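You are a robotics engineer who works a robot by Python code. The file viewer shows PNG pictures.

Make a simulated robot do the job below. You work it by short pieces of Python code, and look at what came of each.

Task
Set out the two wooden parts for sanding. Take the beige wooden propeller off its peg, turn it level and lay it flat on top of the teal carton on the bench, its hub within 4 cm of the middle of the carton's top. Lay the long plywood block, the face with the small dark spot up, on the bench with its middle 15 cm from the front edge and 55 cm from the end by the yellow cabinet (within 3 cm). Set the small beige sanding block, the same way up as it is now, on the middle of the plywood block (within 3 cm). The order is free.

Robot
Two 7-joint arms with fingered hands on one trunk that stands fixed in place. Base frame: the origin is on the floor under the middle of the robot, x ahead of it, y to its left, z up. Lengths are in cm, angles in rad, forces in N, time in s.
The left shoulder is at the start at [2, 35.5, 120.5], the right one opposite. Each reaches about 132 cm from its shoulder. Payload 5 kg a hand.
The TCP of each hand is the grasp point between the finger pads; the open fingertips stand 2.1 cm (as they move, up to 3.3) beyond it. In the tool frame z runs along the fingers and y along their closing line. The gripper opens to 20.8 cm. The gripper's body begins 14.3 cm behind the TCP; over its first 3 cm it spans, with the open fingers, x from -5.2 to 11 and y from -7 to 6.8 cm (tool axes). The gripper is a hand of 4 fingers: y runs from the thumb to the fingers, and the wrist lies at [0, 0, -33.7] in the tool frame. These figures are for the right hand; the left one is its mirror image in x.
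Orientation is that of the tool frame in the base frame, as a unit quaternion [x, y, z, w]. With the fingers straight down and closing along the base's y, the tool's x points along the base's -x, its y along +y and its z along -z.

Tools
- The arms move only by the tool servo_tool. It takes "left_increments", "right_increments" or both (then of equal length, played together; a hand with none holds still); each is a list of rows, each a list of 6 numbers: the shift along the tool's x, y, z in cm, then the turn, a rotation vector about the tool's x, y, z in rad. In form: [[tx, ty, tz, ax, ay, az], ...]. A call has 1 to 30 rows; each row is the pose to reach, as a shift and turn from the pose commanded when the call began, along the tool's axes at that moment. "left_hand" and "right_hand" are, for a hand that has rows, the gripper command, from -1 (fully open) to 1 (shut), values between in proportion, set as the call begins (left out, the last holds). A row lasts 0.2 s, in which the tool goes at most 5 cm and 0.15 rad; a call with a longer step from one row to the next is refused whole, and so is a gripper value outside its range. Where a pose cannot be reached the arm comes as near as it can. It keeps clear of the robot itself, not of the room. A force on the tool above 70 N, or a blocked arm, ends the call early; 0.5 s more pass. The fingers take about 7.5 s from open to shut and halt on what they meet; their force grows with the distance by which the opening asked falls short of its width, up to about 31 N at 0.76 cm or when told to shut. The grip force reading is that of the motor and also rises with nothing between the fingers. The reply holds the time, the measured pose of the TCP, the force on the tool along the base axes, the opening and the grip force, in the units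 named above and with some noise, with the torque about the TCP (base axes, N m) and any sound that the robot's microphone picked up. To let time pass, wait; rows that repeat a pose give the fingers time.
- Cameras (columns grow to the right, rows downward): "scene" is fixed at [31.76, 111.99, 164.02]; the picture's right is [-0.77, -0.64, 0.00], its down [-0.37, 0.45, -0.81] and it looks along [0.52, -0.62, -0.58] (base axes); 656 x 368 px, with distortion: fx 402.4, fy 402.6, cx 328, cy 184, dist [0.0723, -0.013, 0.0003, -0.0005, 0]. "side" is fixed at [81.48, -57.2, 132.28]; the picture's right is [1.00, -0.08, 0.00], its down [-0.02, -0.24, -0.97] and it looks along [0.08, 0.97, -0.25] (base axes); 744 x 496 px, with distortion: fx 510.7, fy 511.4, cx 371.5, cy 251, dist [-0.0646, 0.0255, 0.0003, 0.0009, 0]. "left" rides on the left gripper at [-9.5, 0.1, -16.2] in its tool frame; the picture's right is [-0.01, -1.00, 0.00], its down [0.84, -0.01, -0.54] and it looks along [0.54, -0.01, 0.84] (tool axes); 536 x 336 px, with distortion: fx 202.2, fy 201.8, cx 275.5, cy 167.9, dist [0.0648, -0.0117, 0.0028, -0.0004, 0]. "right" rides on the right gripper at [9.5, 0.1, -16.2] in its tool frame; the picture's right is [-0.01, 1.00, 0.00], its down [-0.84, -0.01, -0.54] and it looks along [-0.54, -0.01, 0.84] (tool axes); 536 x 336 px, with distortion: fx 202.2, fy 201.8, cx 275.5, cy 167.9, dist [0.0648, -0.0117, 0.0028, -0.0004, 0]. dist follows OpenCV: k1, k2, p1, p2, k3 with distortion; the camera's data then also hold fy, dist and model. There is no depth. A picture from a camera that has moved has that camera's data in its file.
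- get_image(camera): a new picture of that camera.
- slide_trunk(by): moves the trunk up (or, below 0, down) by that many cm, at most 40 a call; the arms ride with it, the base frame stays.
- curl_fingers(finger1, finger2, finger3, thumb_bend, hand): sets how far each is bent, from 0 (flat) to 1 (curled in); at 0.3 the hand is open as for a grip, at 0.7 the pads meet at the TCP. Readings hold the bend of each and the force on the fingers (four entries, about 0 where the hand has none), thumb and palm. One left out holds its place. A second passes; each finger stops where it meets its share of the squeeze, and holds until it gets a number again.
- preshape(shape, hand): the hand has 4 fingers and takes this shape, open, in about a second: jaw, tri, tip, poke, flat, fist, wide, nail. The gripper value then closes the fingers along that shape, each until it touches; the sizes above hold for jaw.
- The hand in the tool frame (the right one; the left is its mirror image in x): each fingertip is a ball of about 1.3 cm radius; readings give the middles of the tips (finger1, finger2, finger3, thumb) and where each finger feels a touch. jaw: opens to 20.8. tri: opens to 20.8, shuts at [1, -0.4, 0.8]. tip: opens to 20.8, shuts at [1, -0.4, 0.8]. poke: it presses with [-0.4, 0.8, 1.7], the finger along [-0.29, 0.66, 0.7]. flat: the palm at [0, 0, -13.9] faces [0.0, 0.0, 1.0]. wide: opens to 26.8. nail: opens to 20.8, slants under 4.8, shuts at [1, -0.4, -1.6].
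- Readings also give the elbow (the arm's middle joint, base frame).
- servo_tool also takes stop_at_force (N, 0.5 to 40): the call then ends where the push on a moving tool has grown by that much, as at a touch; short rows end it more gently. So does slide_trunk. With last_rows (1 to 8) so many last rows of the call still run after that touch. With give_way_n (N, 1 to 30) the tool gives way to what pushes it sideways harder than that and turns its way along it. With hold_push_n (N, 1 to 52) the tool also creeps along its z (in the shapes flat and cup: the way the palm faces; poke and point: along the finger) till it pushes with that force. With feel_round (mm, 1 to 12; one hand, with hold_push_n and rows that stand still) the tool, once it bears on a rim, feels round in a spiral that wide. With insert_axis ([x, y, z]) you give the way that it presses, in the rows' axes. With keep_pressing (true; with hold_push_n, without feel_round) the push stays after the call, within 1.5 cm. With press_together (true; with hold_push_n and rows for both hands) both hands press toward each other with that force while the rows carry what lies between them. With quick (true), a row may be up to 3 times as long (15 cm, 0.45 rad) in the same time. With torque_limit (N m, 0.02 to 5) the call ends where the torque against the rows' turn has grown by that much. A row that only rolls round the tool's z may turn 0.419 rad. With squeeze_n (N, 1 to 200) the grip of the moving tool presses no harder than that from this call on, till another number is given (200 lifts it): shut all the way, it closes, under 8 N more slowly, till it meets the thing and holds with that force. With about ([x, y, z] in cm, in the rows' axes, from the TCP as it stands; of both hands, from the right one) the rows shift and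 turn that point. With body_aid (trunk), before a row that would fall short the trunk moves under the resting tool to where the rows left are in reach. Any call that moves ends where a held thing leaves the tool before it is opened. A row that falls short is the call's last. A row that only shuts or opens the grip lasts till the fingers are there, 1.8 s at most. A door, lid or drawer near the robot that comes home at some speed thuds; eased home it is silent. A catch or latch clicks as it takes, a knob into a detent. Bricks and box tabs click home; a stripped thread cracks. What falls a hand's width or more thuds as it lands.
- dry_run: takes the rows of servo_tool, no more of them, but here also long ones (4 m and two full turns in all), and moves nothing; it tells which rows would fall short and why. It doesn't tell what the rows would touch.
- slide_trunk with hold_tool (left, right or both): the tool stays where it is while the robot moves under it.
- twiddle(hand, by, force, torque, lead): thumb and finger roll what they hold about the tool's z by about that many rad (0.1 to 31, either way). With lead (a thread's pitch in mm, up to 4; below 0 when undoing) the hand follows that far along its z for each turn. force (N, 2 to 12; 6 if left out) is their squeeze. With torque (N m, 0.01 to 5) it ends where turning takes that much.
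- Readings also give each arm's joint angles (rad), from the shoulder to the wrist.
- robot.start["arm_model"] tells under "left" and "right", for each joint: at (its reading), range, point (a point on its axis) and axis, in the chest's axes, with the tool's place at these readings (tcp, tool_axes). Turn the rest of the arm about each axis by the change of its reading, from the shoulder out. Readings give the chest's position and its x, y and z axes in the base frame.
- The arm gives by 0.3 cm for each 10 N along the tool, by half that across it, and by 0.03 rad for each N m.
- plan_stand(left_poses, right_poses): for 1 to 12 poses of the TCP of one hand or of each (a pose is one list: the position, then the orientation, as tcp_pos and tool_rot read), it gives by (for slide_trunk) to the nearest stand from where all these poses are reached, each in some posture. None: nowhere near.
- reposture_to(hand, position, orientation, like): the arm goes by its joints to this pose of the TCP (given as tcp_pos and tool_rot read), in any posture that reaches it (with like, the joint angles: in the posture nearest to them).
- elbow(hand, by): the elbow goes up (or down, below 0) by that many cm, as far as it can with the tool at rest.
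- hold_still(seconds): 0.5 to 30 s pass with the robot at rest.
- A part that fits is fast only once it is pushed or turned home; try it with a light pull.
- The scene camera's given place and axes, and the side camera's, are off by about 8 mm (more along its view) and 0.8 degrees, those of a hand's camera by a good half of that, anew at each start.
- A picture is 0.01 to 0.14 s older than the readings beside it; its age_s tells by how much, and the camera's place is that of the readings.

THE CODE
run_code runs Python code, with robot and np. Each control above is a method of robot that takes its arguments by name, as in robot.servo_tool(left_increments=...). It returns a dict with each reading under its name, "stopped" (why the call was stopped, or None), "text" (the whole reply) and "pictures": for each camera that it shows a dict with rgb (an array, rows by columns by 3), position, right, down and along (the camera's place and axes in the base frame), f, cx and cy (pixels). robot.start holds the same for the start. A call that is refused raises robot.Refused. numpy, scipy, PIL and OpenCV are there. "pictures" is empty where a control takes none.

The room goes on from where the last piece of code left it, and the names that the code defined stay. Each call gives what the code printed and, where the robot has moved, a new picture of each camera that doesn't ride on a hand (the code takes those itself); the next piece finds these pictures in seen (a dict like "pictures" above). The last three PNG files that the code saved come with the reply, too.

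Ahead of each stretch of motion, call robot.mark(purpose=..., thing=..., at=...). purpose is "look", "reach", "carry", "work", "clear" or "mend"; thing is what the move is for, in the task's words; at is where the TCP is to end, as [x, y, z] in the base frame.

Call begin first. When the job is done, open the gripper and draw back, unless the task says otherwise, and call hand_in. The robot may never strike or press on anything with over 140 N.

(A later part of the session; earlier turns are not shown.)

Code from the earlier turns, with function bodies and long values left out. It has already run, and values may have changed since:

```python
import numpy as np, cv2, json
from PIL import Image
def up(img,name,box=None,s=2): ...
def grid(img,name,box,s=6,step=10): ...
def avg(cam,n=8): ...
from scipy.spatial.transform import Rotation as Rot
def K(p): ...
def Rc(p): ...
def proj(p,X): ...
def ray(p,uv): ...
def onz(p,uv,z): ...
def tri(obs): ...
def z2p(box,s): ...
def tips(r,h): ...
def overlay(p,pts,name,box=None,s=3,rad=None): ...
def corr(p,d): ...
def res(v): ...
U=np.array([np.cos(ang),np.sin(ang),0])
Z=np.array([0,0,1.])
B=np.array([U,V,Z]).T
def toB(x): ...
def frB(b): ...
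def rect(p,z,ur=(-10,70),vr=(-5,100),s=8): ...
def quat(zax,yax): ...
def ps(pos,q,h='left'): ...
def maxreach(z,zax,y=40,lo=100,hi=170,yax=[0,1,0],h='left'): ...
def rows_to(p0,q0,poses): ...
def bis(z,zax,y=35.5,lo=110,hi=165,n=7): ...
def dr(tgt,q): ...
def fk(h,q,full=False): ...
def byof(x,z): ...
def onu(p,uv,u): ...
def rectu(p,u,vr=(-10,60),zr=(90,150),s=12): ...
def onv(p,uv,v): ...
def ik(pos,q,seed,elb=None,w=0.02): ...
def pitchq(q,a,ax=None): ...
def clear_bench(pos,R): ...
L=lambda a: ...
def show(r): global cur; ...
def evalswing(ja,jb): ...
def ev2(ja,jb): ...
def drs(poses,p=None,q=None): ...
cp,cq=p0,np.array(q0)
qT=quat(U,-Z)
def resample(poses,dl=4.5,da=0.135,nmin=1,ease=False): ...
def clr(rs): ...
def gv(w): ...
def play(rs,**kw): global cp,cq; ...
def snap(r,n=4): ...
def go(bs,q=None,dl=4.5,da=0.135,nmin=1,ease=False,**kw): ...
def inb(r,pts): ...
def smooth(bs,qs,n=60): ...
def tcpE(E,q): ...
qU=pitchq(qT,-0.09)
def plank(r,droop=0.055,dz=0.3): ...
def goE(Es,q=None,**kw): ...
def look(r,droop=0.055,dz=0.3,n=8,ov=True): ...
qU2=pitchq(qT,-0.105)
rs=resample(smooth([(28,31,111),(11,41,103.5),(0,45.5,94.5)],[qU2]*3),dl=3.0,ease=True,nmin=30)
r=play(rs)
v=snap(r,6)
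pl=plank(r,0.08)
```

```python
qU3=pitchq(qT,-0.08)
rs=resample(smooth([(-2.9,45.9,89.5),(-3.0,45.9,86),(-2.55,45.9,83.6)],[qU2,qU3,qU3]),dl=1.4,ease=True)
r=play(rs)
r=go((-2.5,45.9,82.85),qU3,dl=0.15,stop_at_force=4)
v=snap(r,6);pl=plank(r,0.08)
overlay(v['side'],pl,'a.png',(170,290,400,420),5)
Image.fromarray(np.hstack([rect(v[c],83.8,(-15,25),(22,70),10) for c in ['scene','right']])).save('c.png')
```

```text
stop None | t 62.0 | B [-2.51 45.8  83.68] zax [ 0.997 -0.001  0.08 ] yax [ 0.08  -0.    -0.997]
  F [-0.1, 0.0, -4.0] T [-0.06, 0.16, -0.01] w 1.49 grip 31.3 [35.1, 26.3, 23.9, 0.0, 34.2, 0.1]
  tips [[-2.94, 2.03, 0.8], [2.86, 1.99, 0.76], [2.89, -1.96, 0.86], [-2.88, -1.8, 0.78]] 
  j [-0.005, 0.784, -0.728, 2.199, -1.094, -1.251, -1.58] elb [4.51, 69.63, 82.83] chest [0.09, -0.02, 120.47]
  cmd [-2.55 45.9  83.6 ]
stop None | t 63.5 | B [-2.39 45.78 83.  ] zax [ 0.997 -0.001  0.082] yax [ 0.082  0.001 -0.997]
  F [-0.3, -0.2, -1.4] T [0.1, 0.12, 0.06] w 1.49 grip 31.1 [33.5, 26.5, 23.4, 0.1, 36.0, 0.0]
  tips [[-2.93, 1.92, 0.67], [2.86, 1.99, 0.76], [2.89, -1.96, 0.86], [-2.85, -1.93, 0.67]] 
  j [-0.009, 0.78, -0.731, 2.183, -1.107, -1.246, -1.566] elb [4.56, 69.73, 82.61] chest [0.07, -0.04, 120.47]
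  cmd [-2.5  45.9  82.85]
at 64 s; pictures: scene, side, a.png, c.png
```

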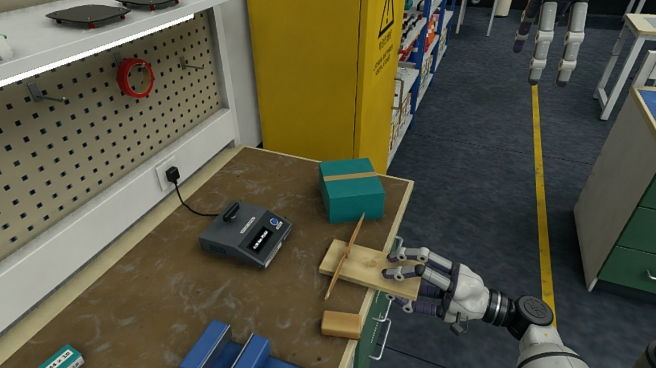

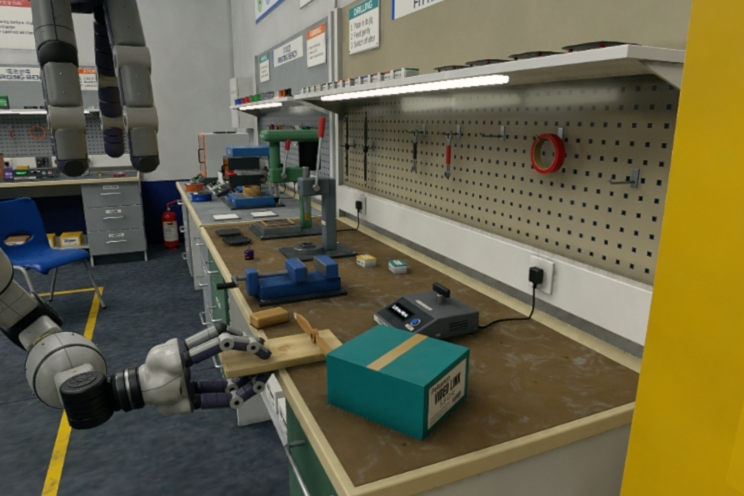

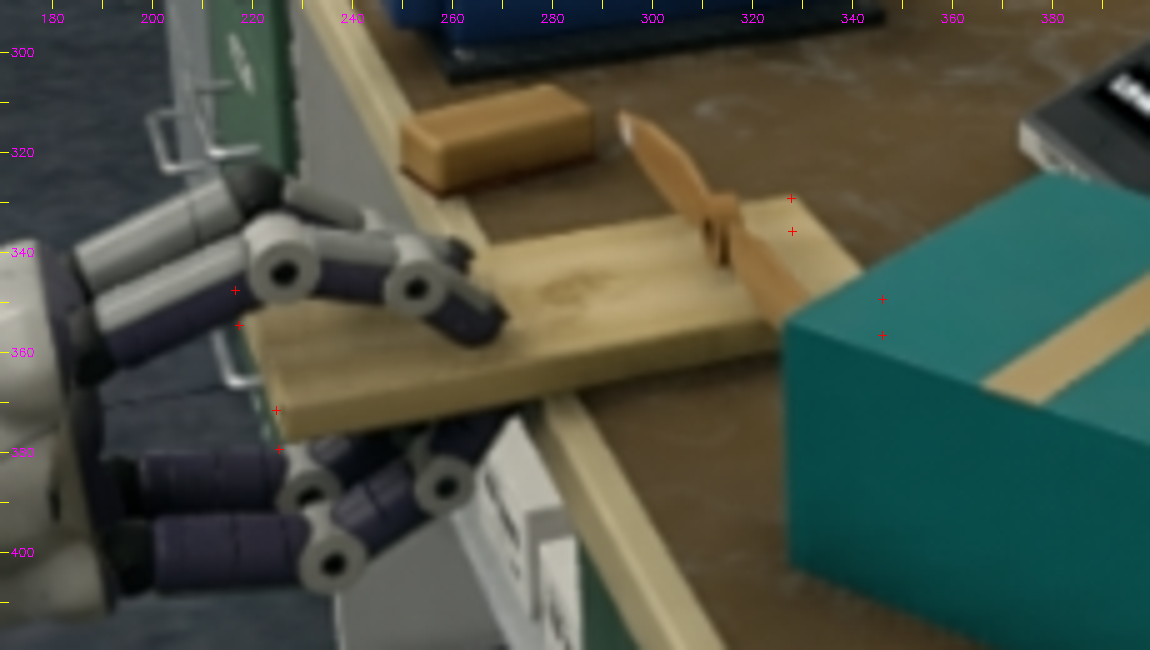

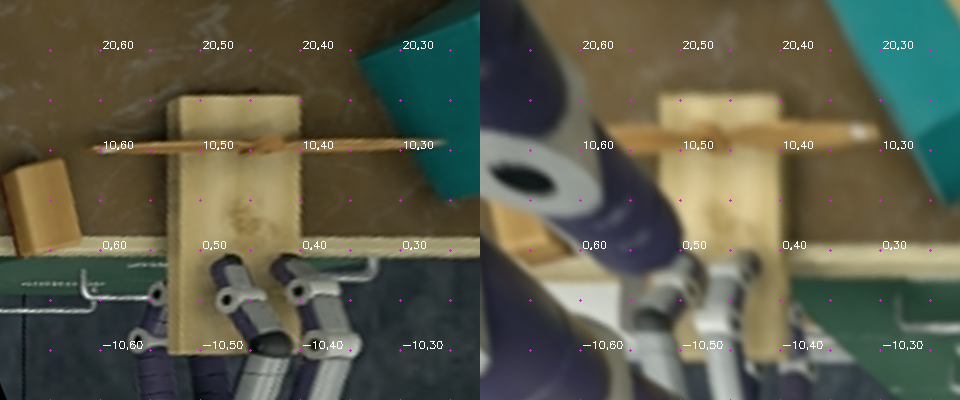

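```python
def yawq(q,a): return (Rot.from_rotvec(a*Z)*Rot.from_quat(q)).as_quat()
qD=pitchq(qT,np.pi/2);qD2=yawq(qD,np.pi/2)
print(B.T@Rot.from_quat(qD).as_matrix().round(2),'\n',B.T@Rot.from_quat(qD2).as_matrix().round(2))
qLean=pitchq(qD2,-0.5,U)
print('lean z',B.T@Rot.from_quat(qLean).as_matrix()[:,2])
tail=[(frB((10,45.7,86.5)),qD),(frB((10,45.7,99)),qD),(frB((17.6,18,99)),qD2),(frB((17.6,18,94.6)),qD2),(frB((17.6,19.5,94.5)),qLean),(frB((15,30,101)),qLean),(frB((2.6,45.8,95)),qD2),(frB((2.6,45.8,84.3)),qD2),(frB((14.7,55,84.3)),qD2),(frB((4.3,65.7,84.6)),yawq(qD2,0.25))]
variants={
'a':([(-14,45.9,83.2),(-12.5,44,92),(-3,44,99),(6,45,100),(10,46,97),(10,45.7,93)],[-0.08,-0.2,0,0.5,1.1,np.pi/2],[0]*6),
'b':([(-14,45.9,83.2),(-12.5,44,92),(0,44,99),(12,45,100),(14,46,98),(10,45.7,93)],[-0.08,-0.2,0,0.5,1.1,np.pi/2],[0]*6),
'c':([(-14,45.9,83.2),(-12.5,44,92),(0,44,99),(10,45,100),(12,46,98),(10,45.7,93)],[-0.08,-0.2,0,0.5,1.1,np.pi/2],[0,0,-0.3,-0.6,-0.4,0]),
'd':([(-14,45.9,83.2),(-12.5,42,92),(0,38,102),(16,40,104),(18,44,100),(10,45.7,93)],[-0.08,-0.2,0,0.5,1.1,np.pi/2],[0]*6),
}
for k,(bs,ps_,ys) in variants.items():
    poses=[(frB(b),yawq(pitchq(qT,a),y)) for b,a,y in zip(bs,ps_,ys)]
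    print(k,drs(poses+tail))
```

```text
[[ 0.00273138 -1.00568014  0.        ]
 [-1.00568014 -0.00273138  0.        ]
 [ 0.          0.         -1.        ]] 
 [[ 1.00568014  0.00273138  0.        ]
 [ 0.00273138 -1.00568014  0.        ]
 [ 0.          0.         -1.        ]]
lean z [ 0.         -0.47942554 -0.87758256]
a every row is in reach
b every row is in reach
c every row is in reach
d every row is in reach
at 64 s; pictures: scene, side
```

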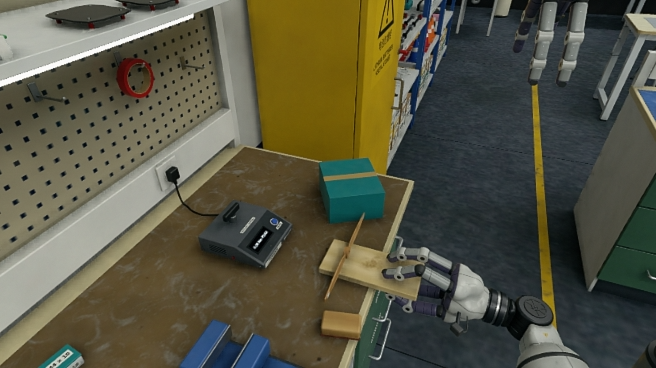

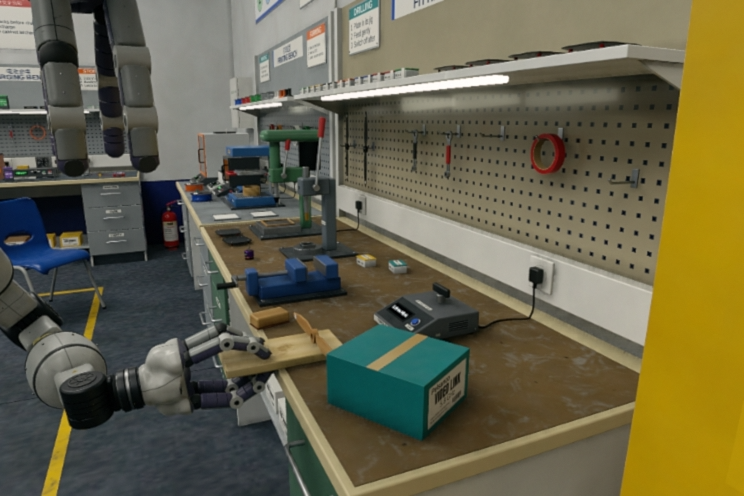

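```python
save=(cp,cq)
seg1=[(frB((-3,45.9,82.9)),qU3),(frB((-14.3,45.9,83.0)),qU3)]
bs=[(-14.8,45.3,86),(-14.2,44.6,89.5),(-11.5,44,94),(-3,44,99),(6,45,100),(10,45.7,97),(10.1,45.6,92)]
qs_=[pitchq(qT,a) for a in [-0.12,-0.17,-0.17,0,0.5,1.1,np.pi/2]]
cp,cq=seg1[-1];seg2=resample(smooth(bs,qs_),dl=3.2,da=0.11);cp,cq=save
print(len(seg2));t=drs(seg1+seg2[:28]);print(t)
fp=np.array([[0,3.3,0.8,1.3],[0,5.2,-1.6,1.6],[0,6.5,-6,1.8]])
for p,q in seg2[:8]:
    b=toB(p+Rot.from_quat(q).apply(fp[:,:3]));print(toB(p).round(1),(np.hypot(np.maximum(-10.3-b[:,0],0),np.maximum(np.abs(b[:,2]-83)-0.85,0))-fp[:,3]).round(1))
assert 'every row' in t
robot.mark(purpose='clear',thing='long plywood block',at=L(seg1[-1][0]))
r=go((-2.5,45.9,82.85),qU3,nmin=4,left_hand=gv(4.0))
assert r['left_gripper_width']>3.0
r=play(resample([(cp,cq)]+seg1,dl=2.0,ease=True))
```

```text
22
every row is in reach
[-14.8  45.3  86. ] [2.  4.1 8.4]
[-14.4  44.7  88.9] [2.1 3.2 7.2]
[-13.1  44.3  91.7] [3.6 2.7 5.8]
[-11.3  44.   94.2] [5.9 3.7 4.8]
[-9.1 43.8 96.3] [8.  5.5 4.8]
[-6.5 43.8 97.9] [9.5 7.1 5.5]
[-3.5 44.  98.9] [10.4  8.2  6.6]
[-1.  44.2 99.5] [11.   9.   7.9]
stop None | t 65.1 | B [-2.57 45.77 82.9 ] zax [ 0.996 -0.002  0.085] yax [ 0.085 -0.    -0.996]
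  F [0.2, 0.3, 0.0] T [-0.02, 0.03, 0.03] w 4.13 grip 0.1 [0.0, 0.1, 0.0, 0.1, 0.1, 0.1]
  tips [[-2.91, 3.34, 0.78], [2.95, 3.3, 0.79], [2.88, -3.27, 0.82], [-2.9, -3.34, 0.71]] 
  j [-0.009, 0.78, -0.733, 2.18, -1.112, -1.244, -1.559] elb [4.56, 69.73, 82.61] chest [0.07, -0.03, 120.47]
  cmd [-2.5  45.9  82.85]
stop None | t 67.3 | B [-14.37  45.84  83.08] zax [ 0.996 -0.002  0.085] yax [ 0.085 -0.    -0.996]
  F [0.4, 0.6, -0.5] T [0.01, -0.04, 0.03] w 4.13 grip 0.0 [0.0, 0.0, 0.0, 0.0, 0.0, 0.0]
  tips [[-2.91, 3.34, 0.78], [2.95, 3.3, 0.79], [2.88, -3.27, 0.82], [-2.9, -3.34, 0.71]] 
  j [-0.169, 0.777, -0.813, 2.323, -1.29, -1.36, -1.583] elb [-2.13, 69.09, 82.34] chest [0.05, 0.04, 120.61]
  cmd [-14.3  45.9  83. ]
at 67 s; pictures: scene, side
```

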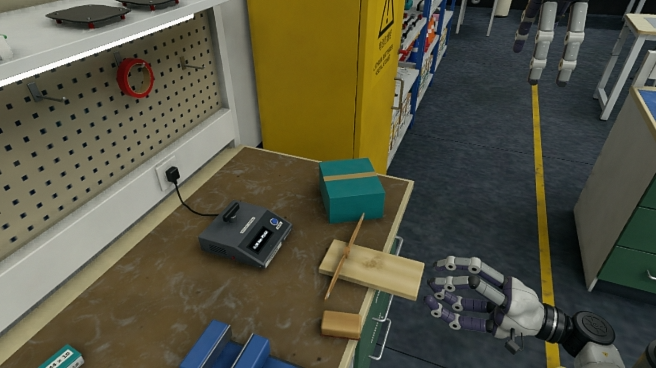

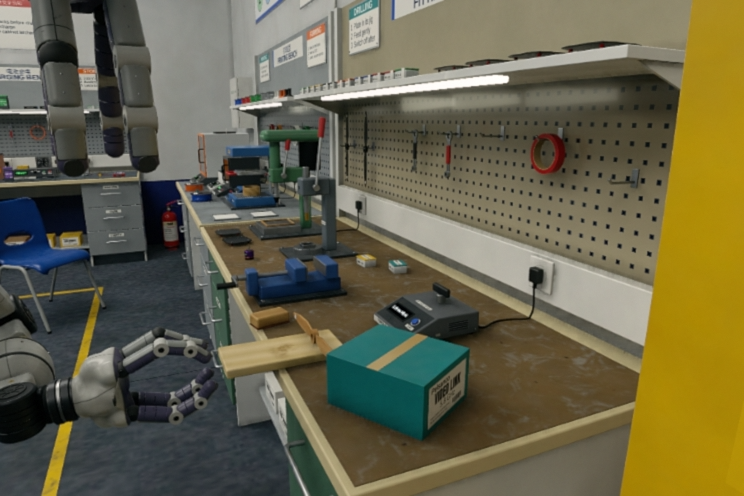

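```python
print(drs(seg2))
robot.mark(purpose='reach',thing='beige wooden propeller',at=L(frB((10.1,45.6,86.5))))
r=play(seg2,left_hand=gv(3.0))
v=snap(r,8);T=tips(r,'left')
overlay(v['left'],T,'a.png',(170,0,380,230),4,1.3)
overlay(v['side'],T,'b.png',(270,280,360,370),10,1.3)
overlay(v['scene'],T,'c.png',(305,200,385,310),9,1.3)
```

```text
every row is in reach
stop None | t 72.2 | B [10.03 45.65 92.13] zax [-0.01   0.003 -1.   ] yax [-1.     0.003  0.01 ]
  F [-0.3, 1.4, 0.3] T [0.0, -0.06, 0.02] w 2.99 grip 0.1 [0.0, 0.0, 0.0, 0.1, 0.1, 0.0]
  tips [[-2.9, 2.78, 0.83], [2.83, 2.69, 0.73], [2.88, -2.78, 0.8], [-2.96, -2.78, 0.87]] 
  j [1.161, 0.723, -0.789, 1.464, 1.187, -2.018, -2.276] elb [39.99, 67.23, 107.19] chest [0.06, 0.05, 120.79]
  cmd [10.1 45.6 92. ]
at 72 s; pictures: scene, side, a.png, b.png, c.png
```

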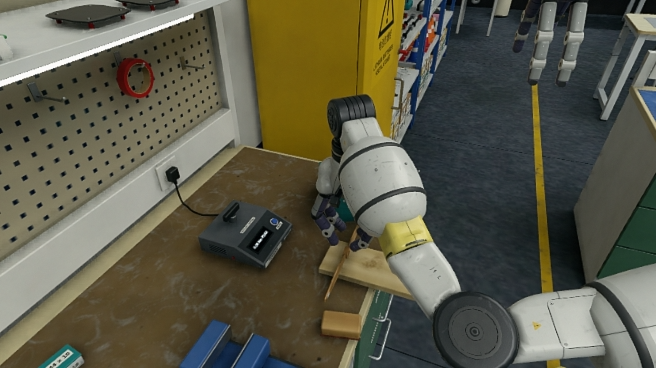

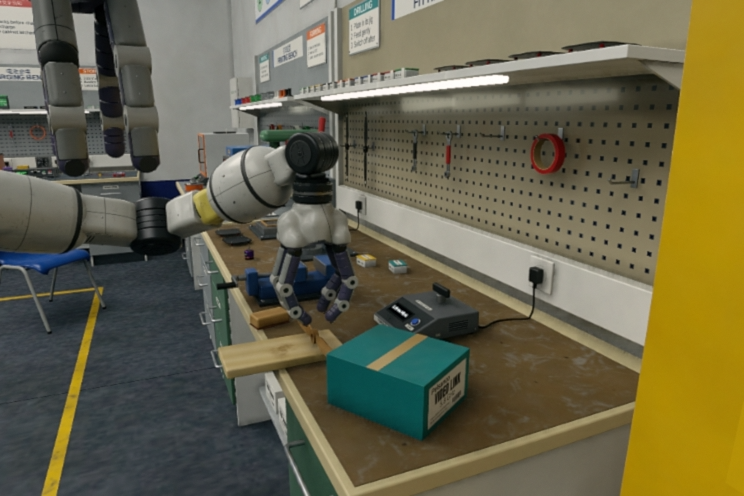

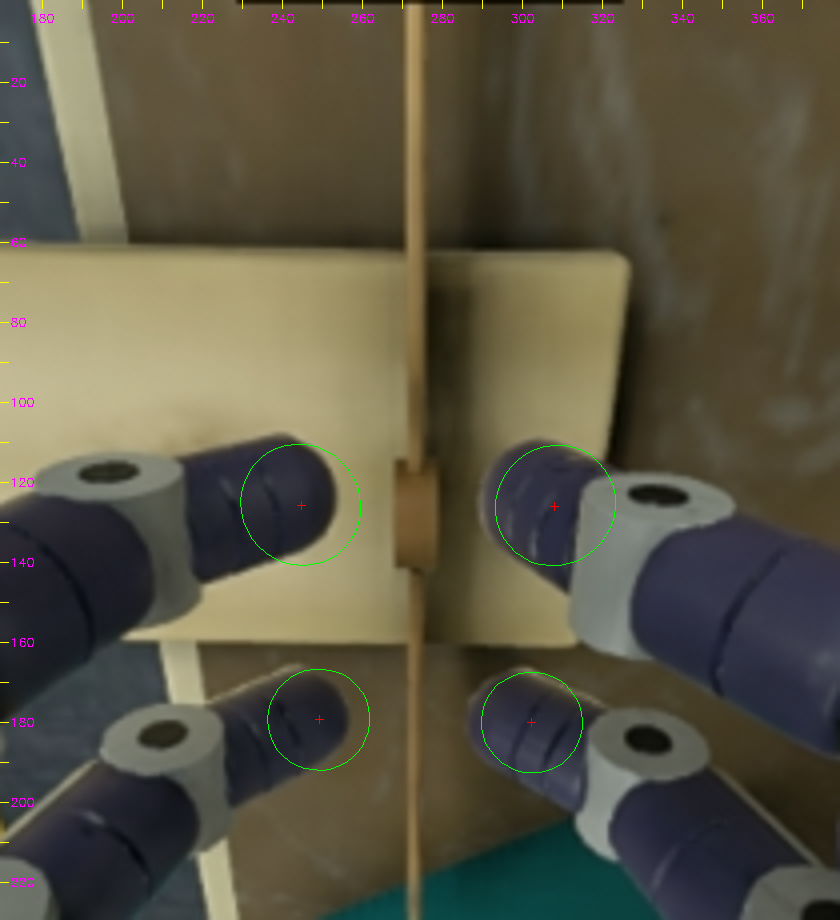

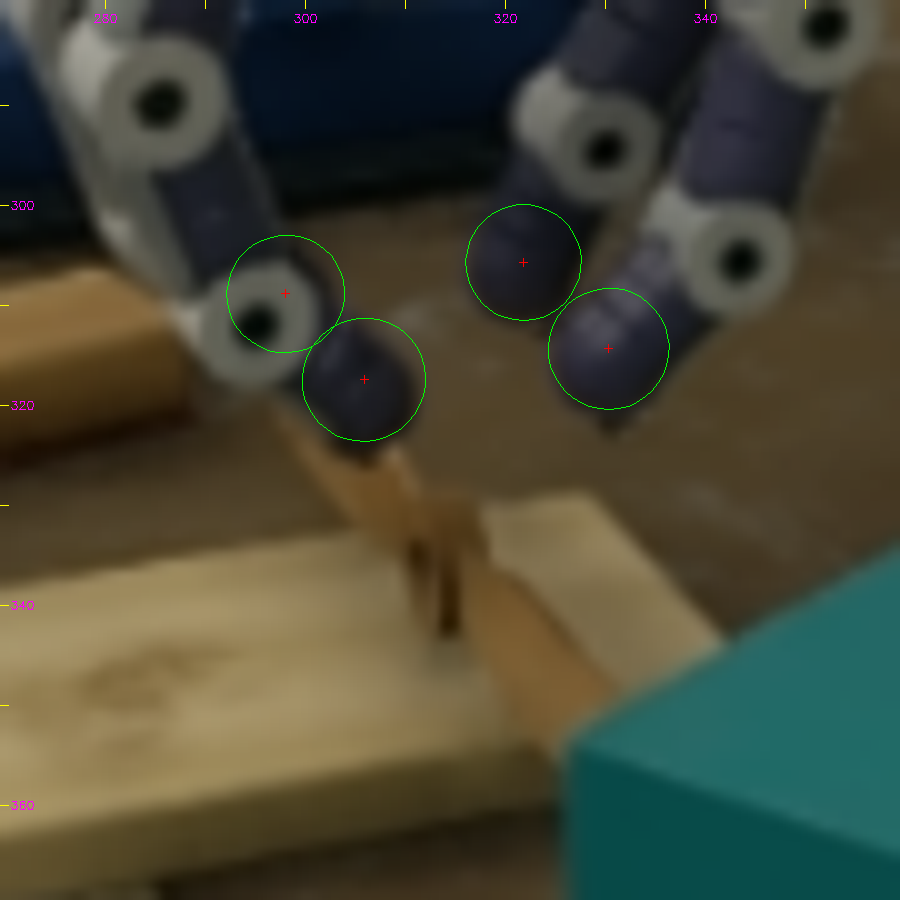

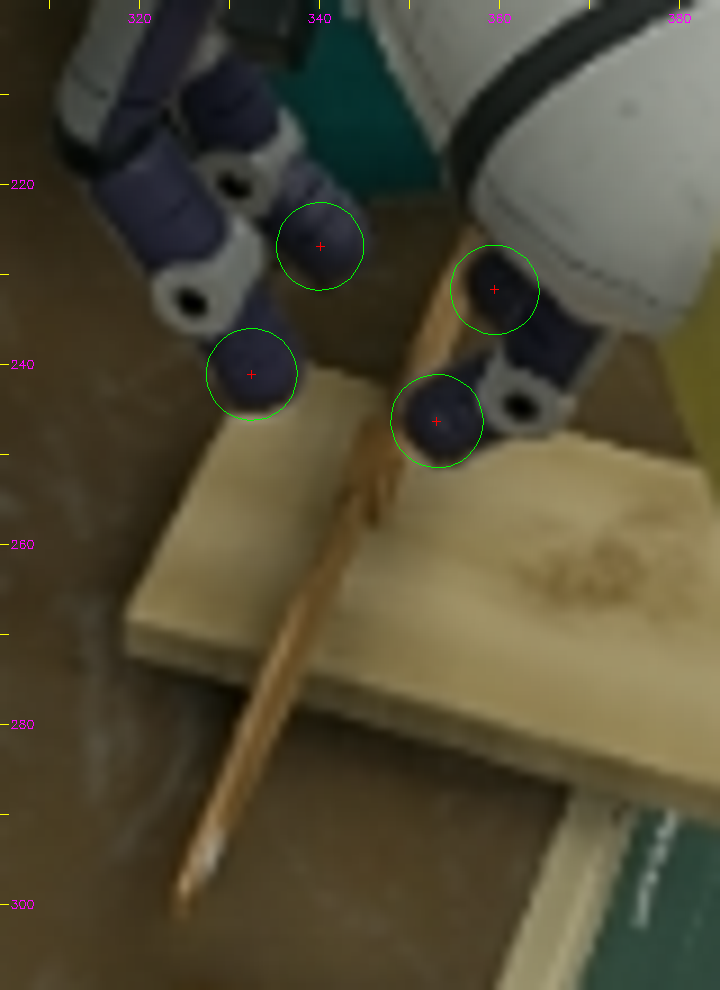

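```python
off=np.array([4.5,2.5])
for nm,uv,z in [('hub',(273.3,128.2),85.45),('bl',(272.8,10),85.45),('br',(272.7,225),85.45),('e1',(273,61.5),83.8),('e2',(273,160.3),83.8)]:
    print(nm,toB(onz(v['left'],np.array(uv)+off,z)).round(2))
print(toB(onz(v['scene'],(346.3,252),85.45)).round(2))
hb=toB(onz(v['left'],np.array((273.3,128.2))+off,85.45))
tg=(10.25,float(np.clip(hb[1],45.3,45.9)),86.5);print(tg)
r=go(tg,qD,dl=1.2,ease=True,left_hand=gv(2.0))
v=snap(r,4);T=tips(r,'left')
overlay(v['left'],T,'a.png',(190,40,360,250),4,1.3)
overlay(v['side'],T,'b.png',(270,290,360,370),10,1.3)
```

```text
hub [10.18 45.78 85.45]
bl [ 9.93 56.79 85.45]
br [10.4  28.86 85.45]
e1 [10.02 52.67 83.8 ]
e2 [10.24 40.28 83.8 ]
[ 9.91 45.46 85.45]
(10.25, 45.77821844410482, 86.5)
stop None | t 73.9 | B [10.31 45.77 86.65] zax [-0.002 -0.001 -1.   ] yax [-1.     0.003  0.002]
  F [0.0, 0.2, 0.0] T [-0.05, -0.05, 0.02] w 1.9 grip 0.0 [0.0, 0.1, 0.0, 0.0, 0.1, 0.0]
  tips [[-2.93, 2.27, 0.76], [2.87, 2.18, 0.75], [2.86, -2.15, 0.79], [-2.87, -2.27, 0.93]] 
  j [1.215, 0.801, -1.012, 1.475, 1.288, -1.834, -2.244] elb [38.07, 69.81, 108.97] chest [0.05, 0.03, 120.44]
  cmd [10.25 45.78 86.5 ]
at 74 s; pictures: scene, side, a.png, b.png
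```

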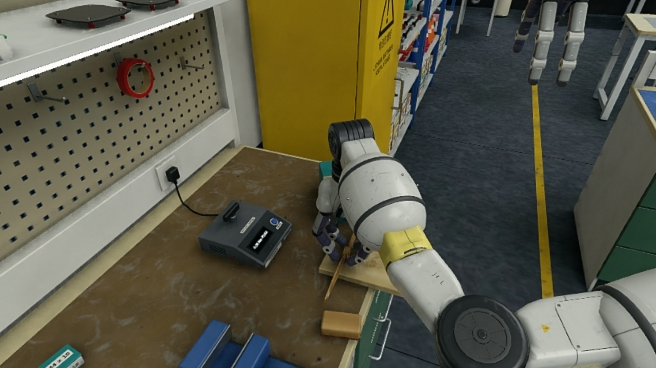

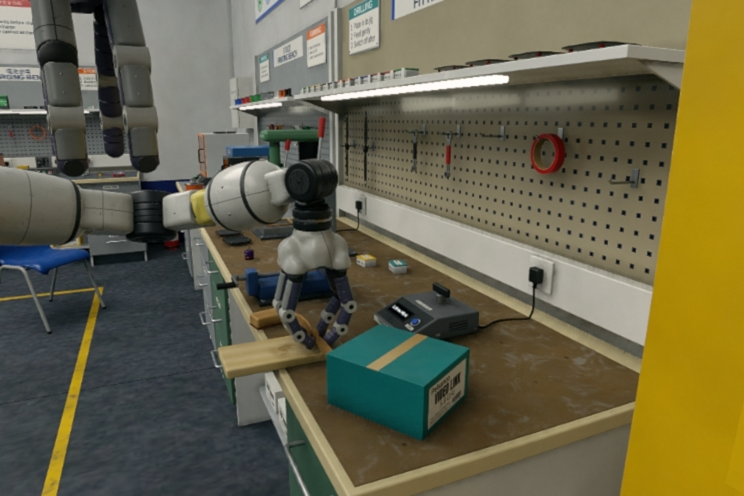

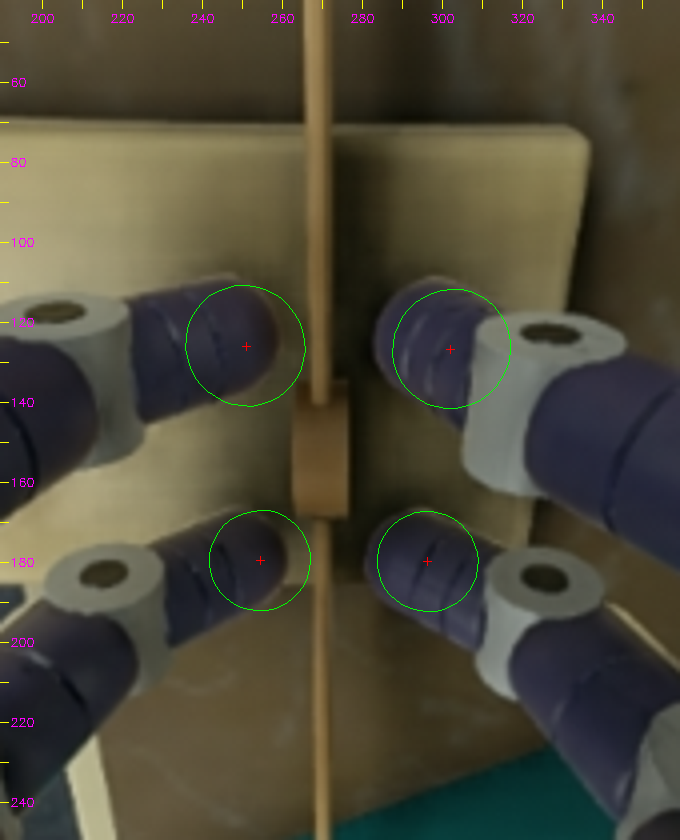

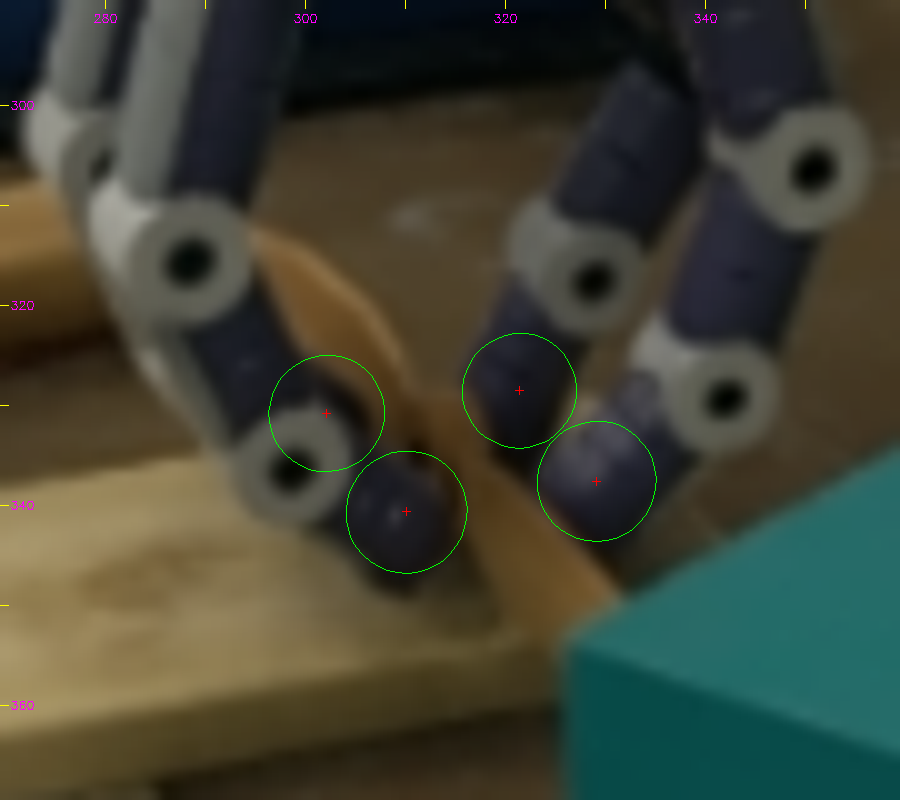

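```python
r=go((10.1,45.75,86.4),qD,nmin=6,left_hand=1.0,squeeze_n=9)
assert r['left_finger_force']>4
robot.mark(purpose='carry',thing='beige wooden propeller',at=L(frB((17.6,18.8,94.5))))
r=go((10.1,45.9,90),qD,dl=1.2,ease=True)
v=snap(r,4);T=tips(r,'left')
overlay(v['left'],T,'a.png',(190,40,360,250),4,1.3)
overlay(v['side'],T,'b.png',(270,280,360,370),10,1.3)
```

```text
stop None | t 76.3 | B [10.06 45.75 86.43] zax [-0.001  0.002 -1.   ] yax [-1.     0.003  0.001]
  F [0.5, -0.5, 1.4] T [0.11, -0.01, -0.02] w 0.05 grip 8.7 [9.2, 7.3, 7.1, 0.0, 10.1, 0.1]
  tips [[-2.92, 1.21, 0.81], [2.88, 1.27, 0.82], [2.87, -1.13, 0.78], [-2.9, -1.2, 0.88]] 
  j [1.211, 0.801, -1.012, 1.48, 1.288, -1.834, -2.241] elb [37.84, 70.22, 108.81] chest [0.06, 0.02, 120.44]
  cmd [10.1  45.75 86.4 ]
stop None | t 77.6 | B [10.1  45.84 90.16] zax [ 0.  0. -1.] yax [-1.     0.001  0.   ]
  F [0.0, 0.3, -0.7] T [-0.05, 0.0, -0.03] w 0.05 grip 8.6 [9.6, 7.2, 7.3, 0.1, 9.4, 0.0]
  tips [[-2.92, 1.21, 0.81], [2.88, 1.27, 0.82], [2.87, -1.13, 0.78], [-2.9, -1.2, 0.88]] 
  j [1.295, 0.817, -1.07, 1.478, 1.349, -1.841, -2.229] elb [38.13, 70.44, 112.05] chest [0.06, 0.02, 120.47]
  cmd [10.1 45.9 90. ]
at 78 s; pictures: scene, side, a.png, b.png
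```

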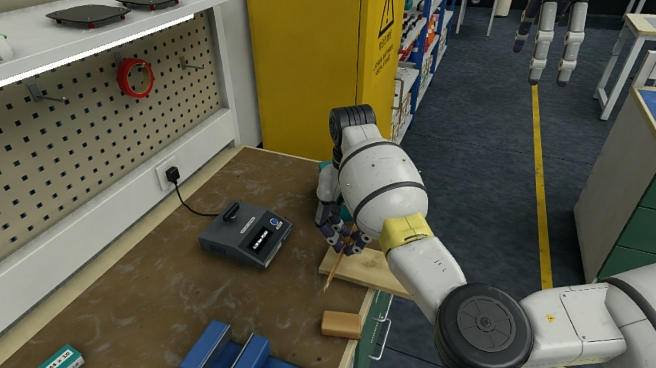

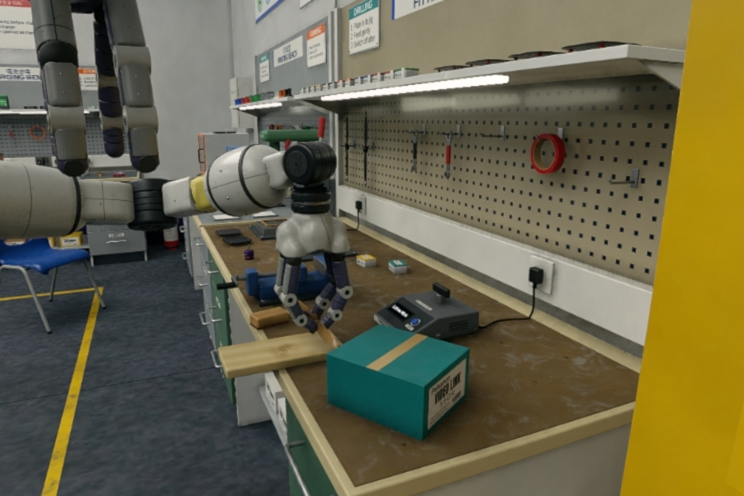

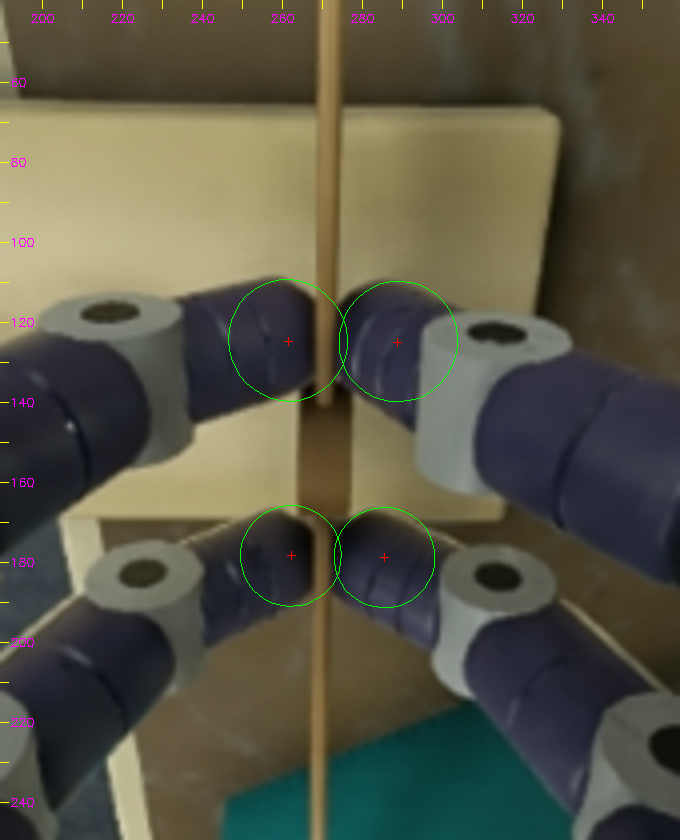

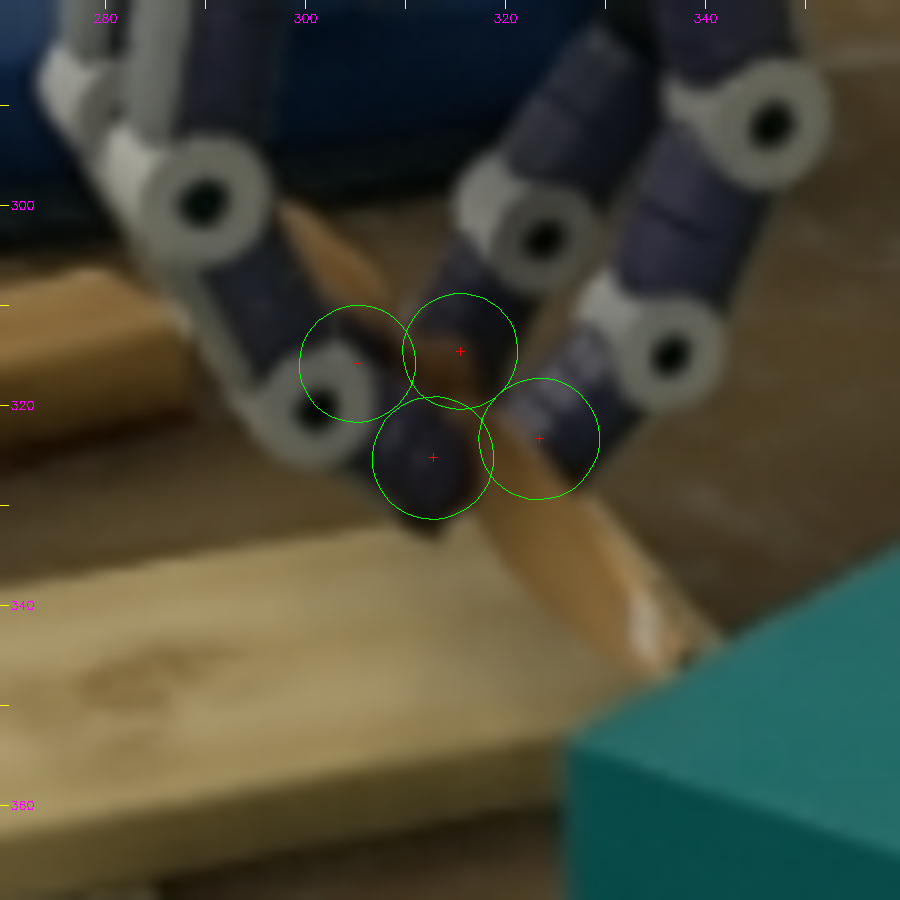

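```python
qLean=pitchq(qD2,-0.6,U)
bs=[(10.5,44.5,97),(13.5,35,101),(16.8,23,100),(17.64,19.1,95.8)]
qs_=[yawq(qD,0.1),pitchq(yawq(qD,0.85),-0.15,U),pitchq(yawq(qD,1.5),-0.48,U),qLean]
rs=resample(smooth(bs,qs_),dl=3.0,da=0.13,ease=True);print(len(rs));t=drs(rs[:30]);print(t)
pp_=np.array([[x,0,z] for x,z in [(-16.5,1.6),(16.5,1.6),(-7,2.7),(7,2.7)]])
print(np.array([toB(p+Rot.from_quat(q).apply(pp_))[:,2].min() for p,q in rs]).round(1))
print(np.array([toB(p+Rot.from_quat(q).apply(pp_[1])) for p,q in rs[:8]]).round(1))
assert 'every row' in t
r=play(rs)
r=go((17.64,19.1,94.5),qLean,dl=0.2,stop_at_force=2.5)
v=snap(r,4);T=tips(r,'left')
overlay(v['left'],T,'a.png',None,2,1.3)
overlay(v['side'],T,'b.png',(290,280,500,410),5,1.3)
```

```text
24
every row is in reach
[87.5 88.2 89.3 90.8 92.5 94.5 96.  97.1 97.6 97.8 97.7 97.6 97.8 98.1 98.5 98.7 98.6 98.  97.1 96.  95.  94.2 93.7 93.6]
[[10.2 29.4 88.6]
 [10.3 29.3 89.3]
 [10.6 29.1 90.4]
 [11.  28.9 91.9]
 [11.5 28.5 93.6]
 [12.4 28.  95.6]
 [14.2 27.4 97.6]
 [16.3 26.7 99. ]]
stop None | t 82.9 | B [17.71 19.14 95.9 ] zax [-0.    -0.566 -0.825] yax [-0.001 -0.825  0.566]
  F [0.1, -0.3, 0.7] T [-0.04, 0.01, -0.02] w 0.05 grip 9.1 [10.7, 5.9, 6.0, 0.0, 10.6, 0.0]
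  tips [[-2.92, 1.21, 0.81], [2.88, 1.27, 0.82], [2.85, -1.11, 0.78], [-2.9, -1.2, 0.88]] 
  j [1.323, 0.576, -1.005, 1.148, 1.607, -1.421, -0.754] elb [45.59, 60.38, 111.62] chest [0.06, -0.06, 120.66]
  cmd [17.64 19.1  95.8 ]
stop None | t 84.6 | B [17.62 18.96 94.63] zax [-0.    -0.566 -0.825] yax [-0.001 -0.825  0.566]
  F [-0.1, -0.4, 0.0] T [0.0, -0.01, 0.02] w 0.05 grip 8.7 [10.6, 5.8, 6.0, 0.0, 10.6, 0.0]
  tips [[-2.92, 1.21, 0.81], [2.88, 1.27, 0.82], [2.85, -1.11, 0.78], [-2.9, -1.2, 0.88]] 
  j [1.309, 0.574, -1.005, 1.15, 1.602, -1.408, -0.759] elb [45.23, 60.64, 111.02] chest [0.04, -0.05, 120.65]
  cmd [17.64 19.1  94.5 ]
at 85 s; pictures: scene, side, a.png, b.png
```

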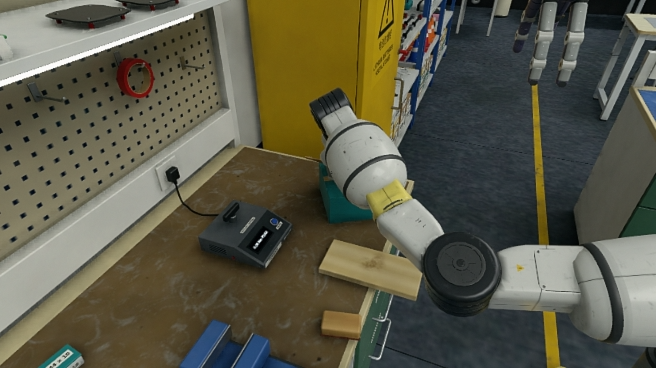

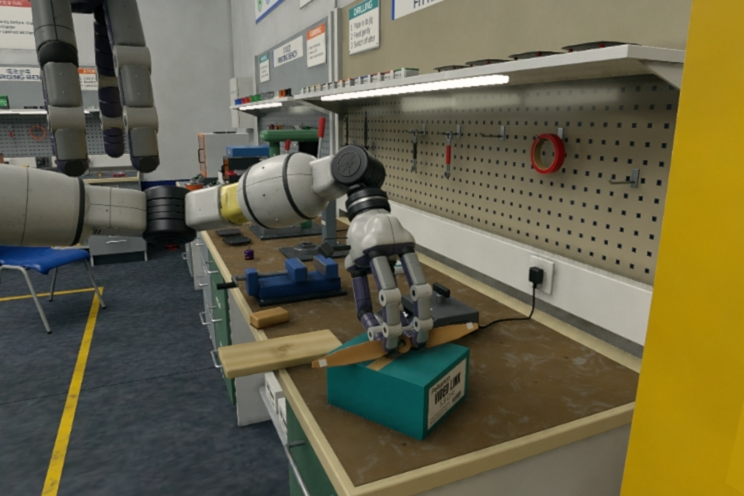

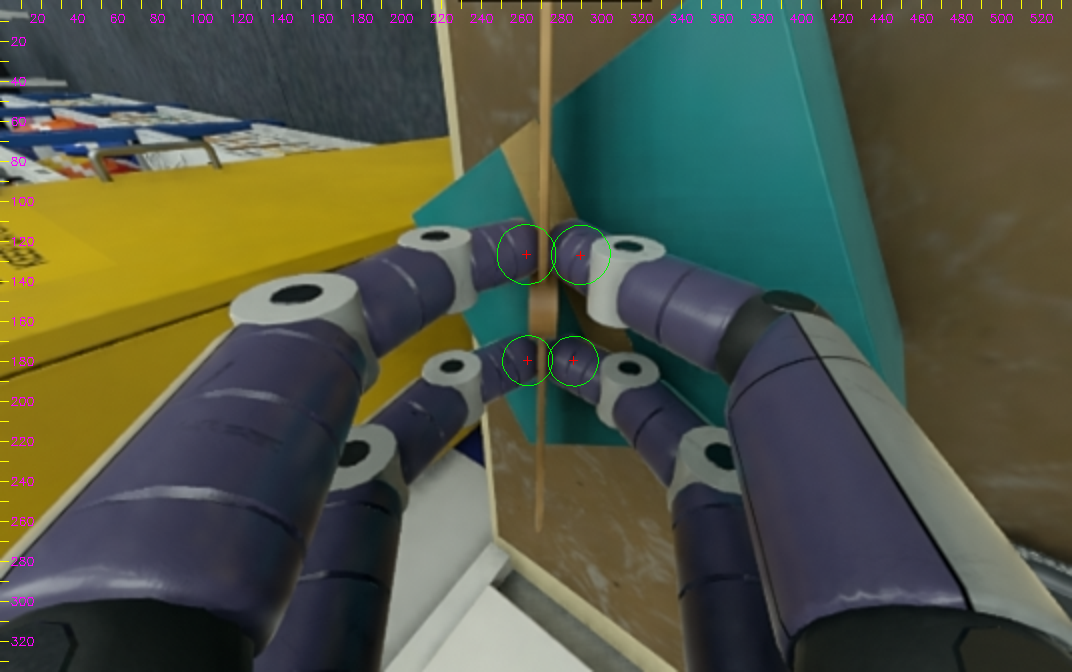

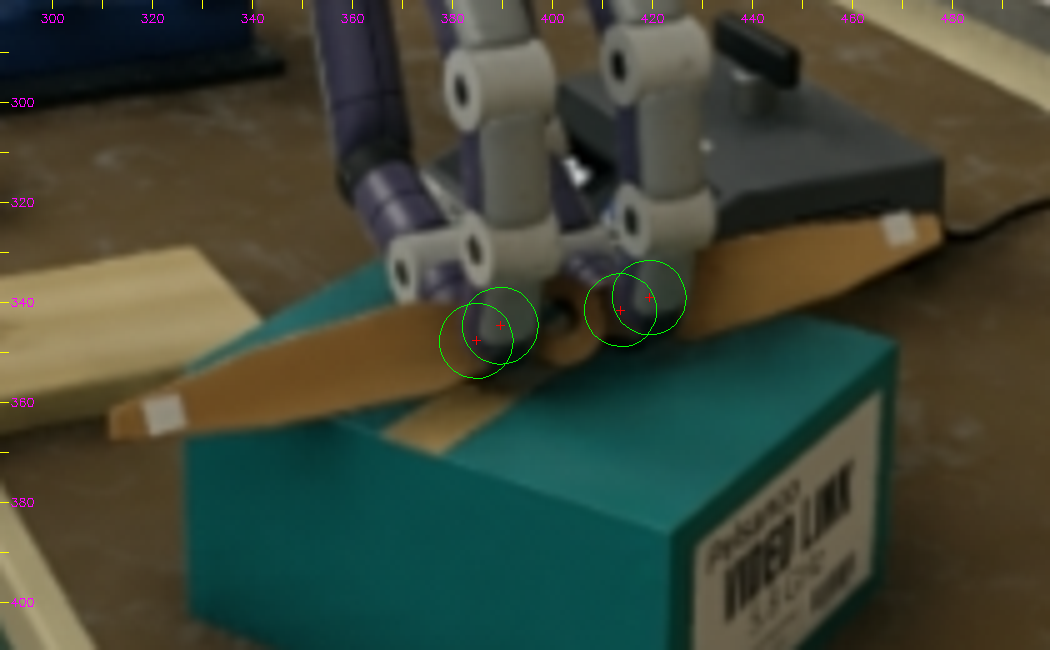

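```python
r=go((17.64,19.1,94.05),qLean,dl=0.1,stop_at_force=2.0)
```

```text
STOPPED stopped in row 4 (left hand): the force on the tool changed by as much as was asked; the commanded pose now lies on the row's line, as far along as the tool got
stop stopped in row 4 (left hand): the force on the tool changed by as much as was asked; the commanded pose now lies on the row's line, as far along as the tool got | t 85.9 | B [17.64 19.   94.58] zax [-0.001 -0.565 -0.825] yax [ 0.001 -0.825  0.565]
  F [0.6, 0.9, 0.5] T [0.02, 0.04, -0.01] w 0.04 grip 8.6 [10.9, 6.0, 6.1, 0.0, 12.1, 0.1]
  tips [[-2.92, 1.21, 0.81], [2.88, 1.27, 0.82], [2.85, -1.11, 0.78], [-2.9, -1.2, 0.88]] 
  j [1.307, 0.574, -1.005, 1.148, 1.602, -1.41, -0.761] elb [45.35, 60.66, 110.95] chest [0.04, -0.06, 120.65]
  cmd [17.64 19.   94.58]
at 86 s; pictures: scene, side
```

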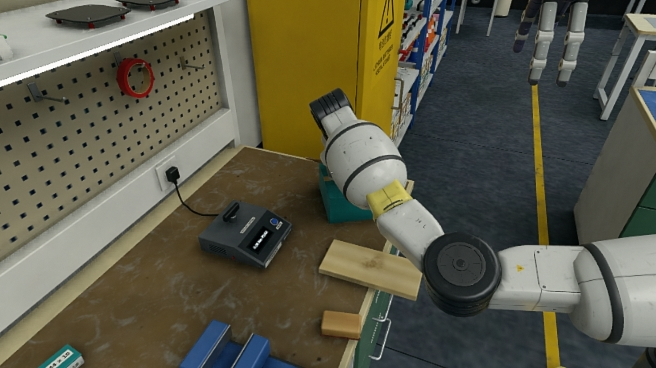

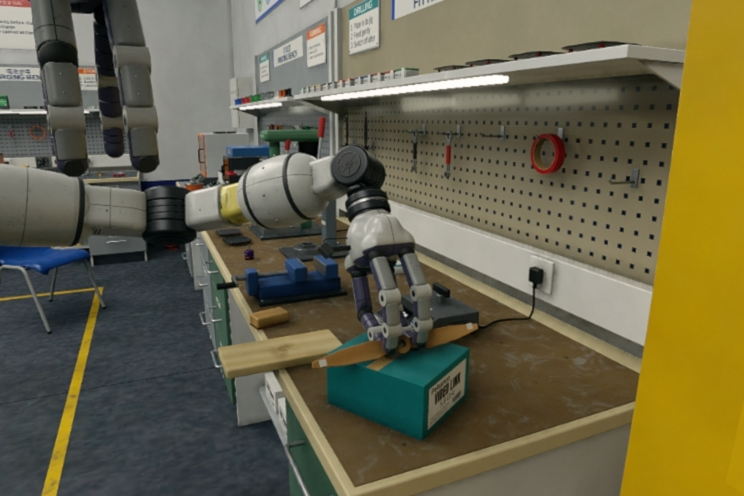

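```python
cp,cq=frB((17.64,19.1,94.47)),qLean
robot.mark(purpose='clear',thing='beige wooden propeller',at=L(frB((17.64,22,96.2))))
rs=[(frB((17.64,19.1+dv,94.47+dz)),qLean) for dv,dz in [(0,0.2),(0.0,0.42),(0.1,0.62),(0.25,0.8),(0.45,0.95),(0.75,1.02),(1.1,1.05),(1.5,1.05),(1.9,1.08),(2.4,1.2),(2.9,1.7)]]
r=play(rs,left_hand=gv(3.0));print(r['text'][-300:] if 'sound' in r['text'] else 'no sound')
v=snap(r,4);T=tips(r,'left')
overlay(v['left'],T,'a.png',None,2,1.3)
overlay(v['side'],T,'b.png',(290,280,500,410),5,1.3)
```

```text
stop None | t 88.5 | B [17.79 21.91 96.28] zax [-0.    -0.566 -0.825] yax [-0.001 -0.825  0.566]
  F [0.0, 0.0, -1.2] T [0.0, 0.02, -0.03] w 3.0 grip 0.1 [0.0, 0.1, 0.0, 0.1, 0.0, 0.0]
  tips [[-2.84, 2.73, 0.77], [2.9, 2.69, 0.73], [2.94, -2.76, 0.79], [-2.89, -2.82, 0.79]] 
  j [1.309, 0.616, -0.983, 1.176, 1.614, -1.44, -0.766] elb [44.28, 62.71, 111.58] chest [0.04, -0.07, 120.66]
  cmd [17.64 22.   96.17]
no sound
at 88 s; pictures: scene, side, a.png, b.png
```

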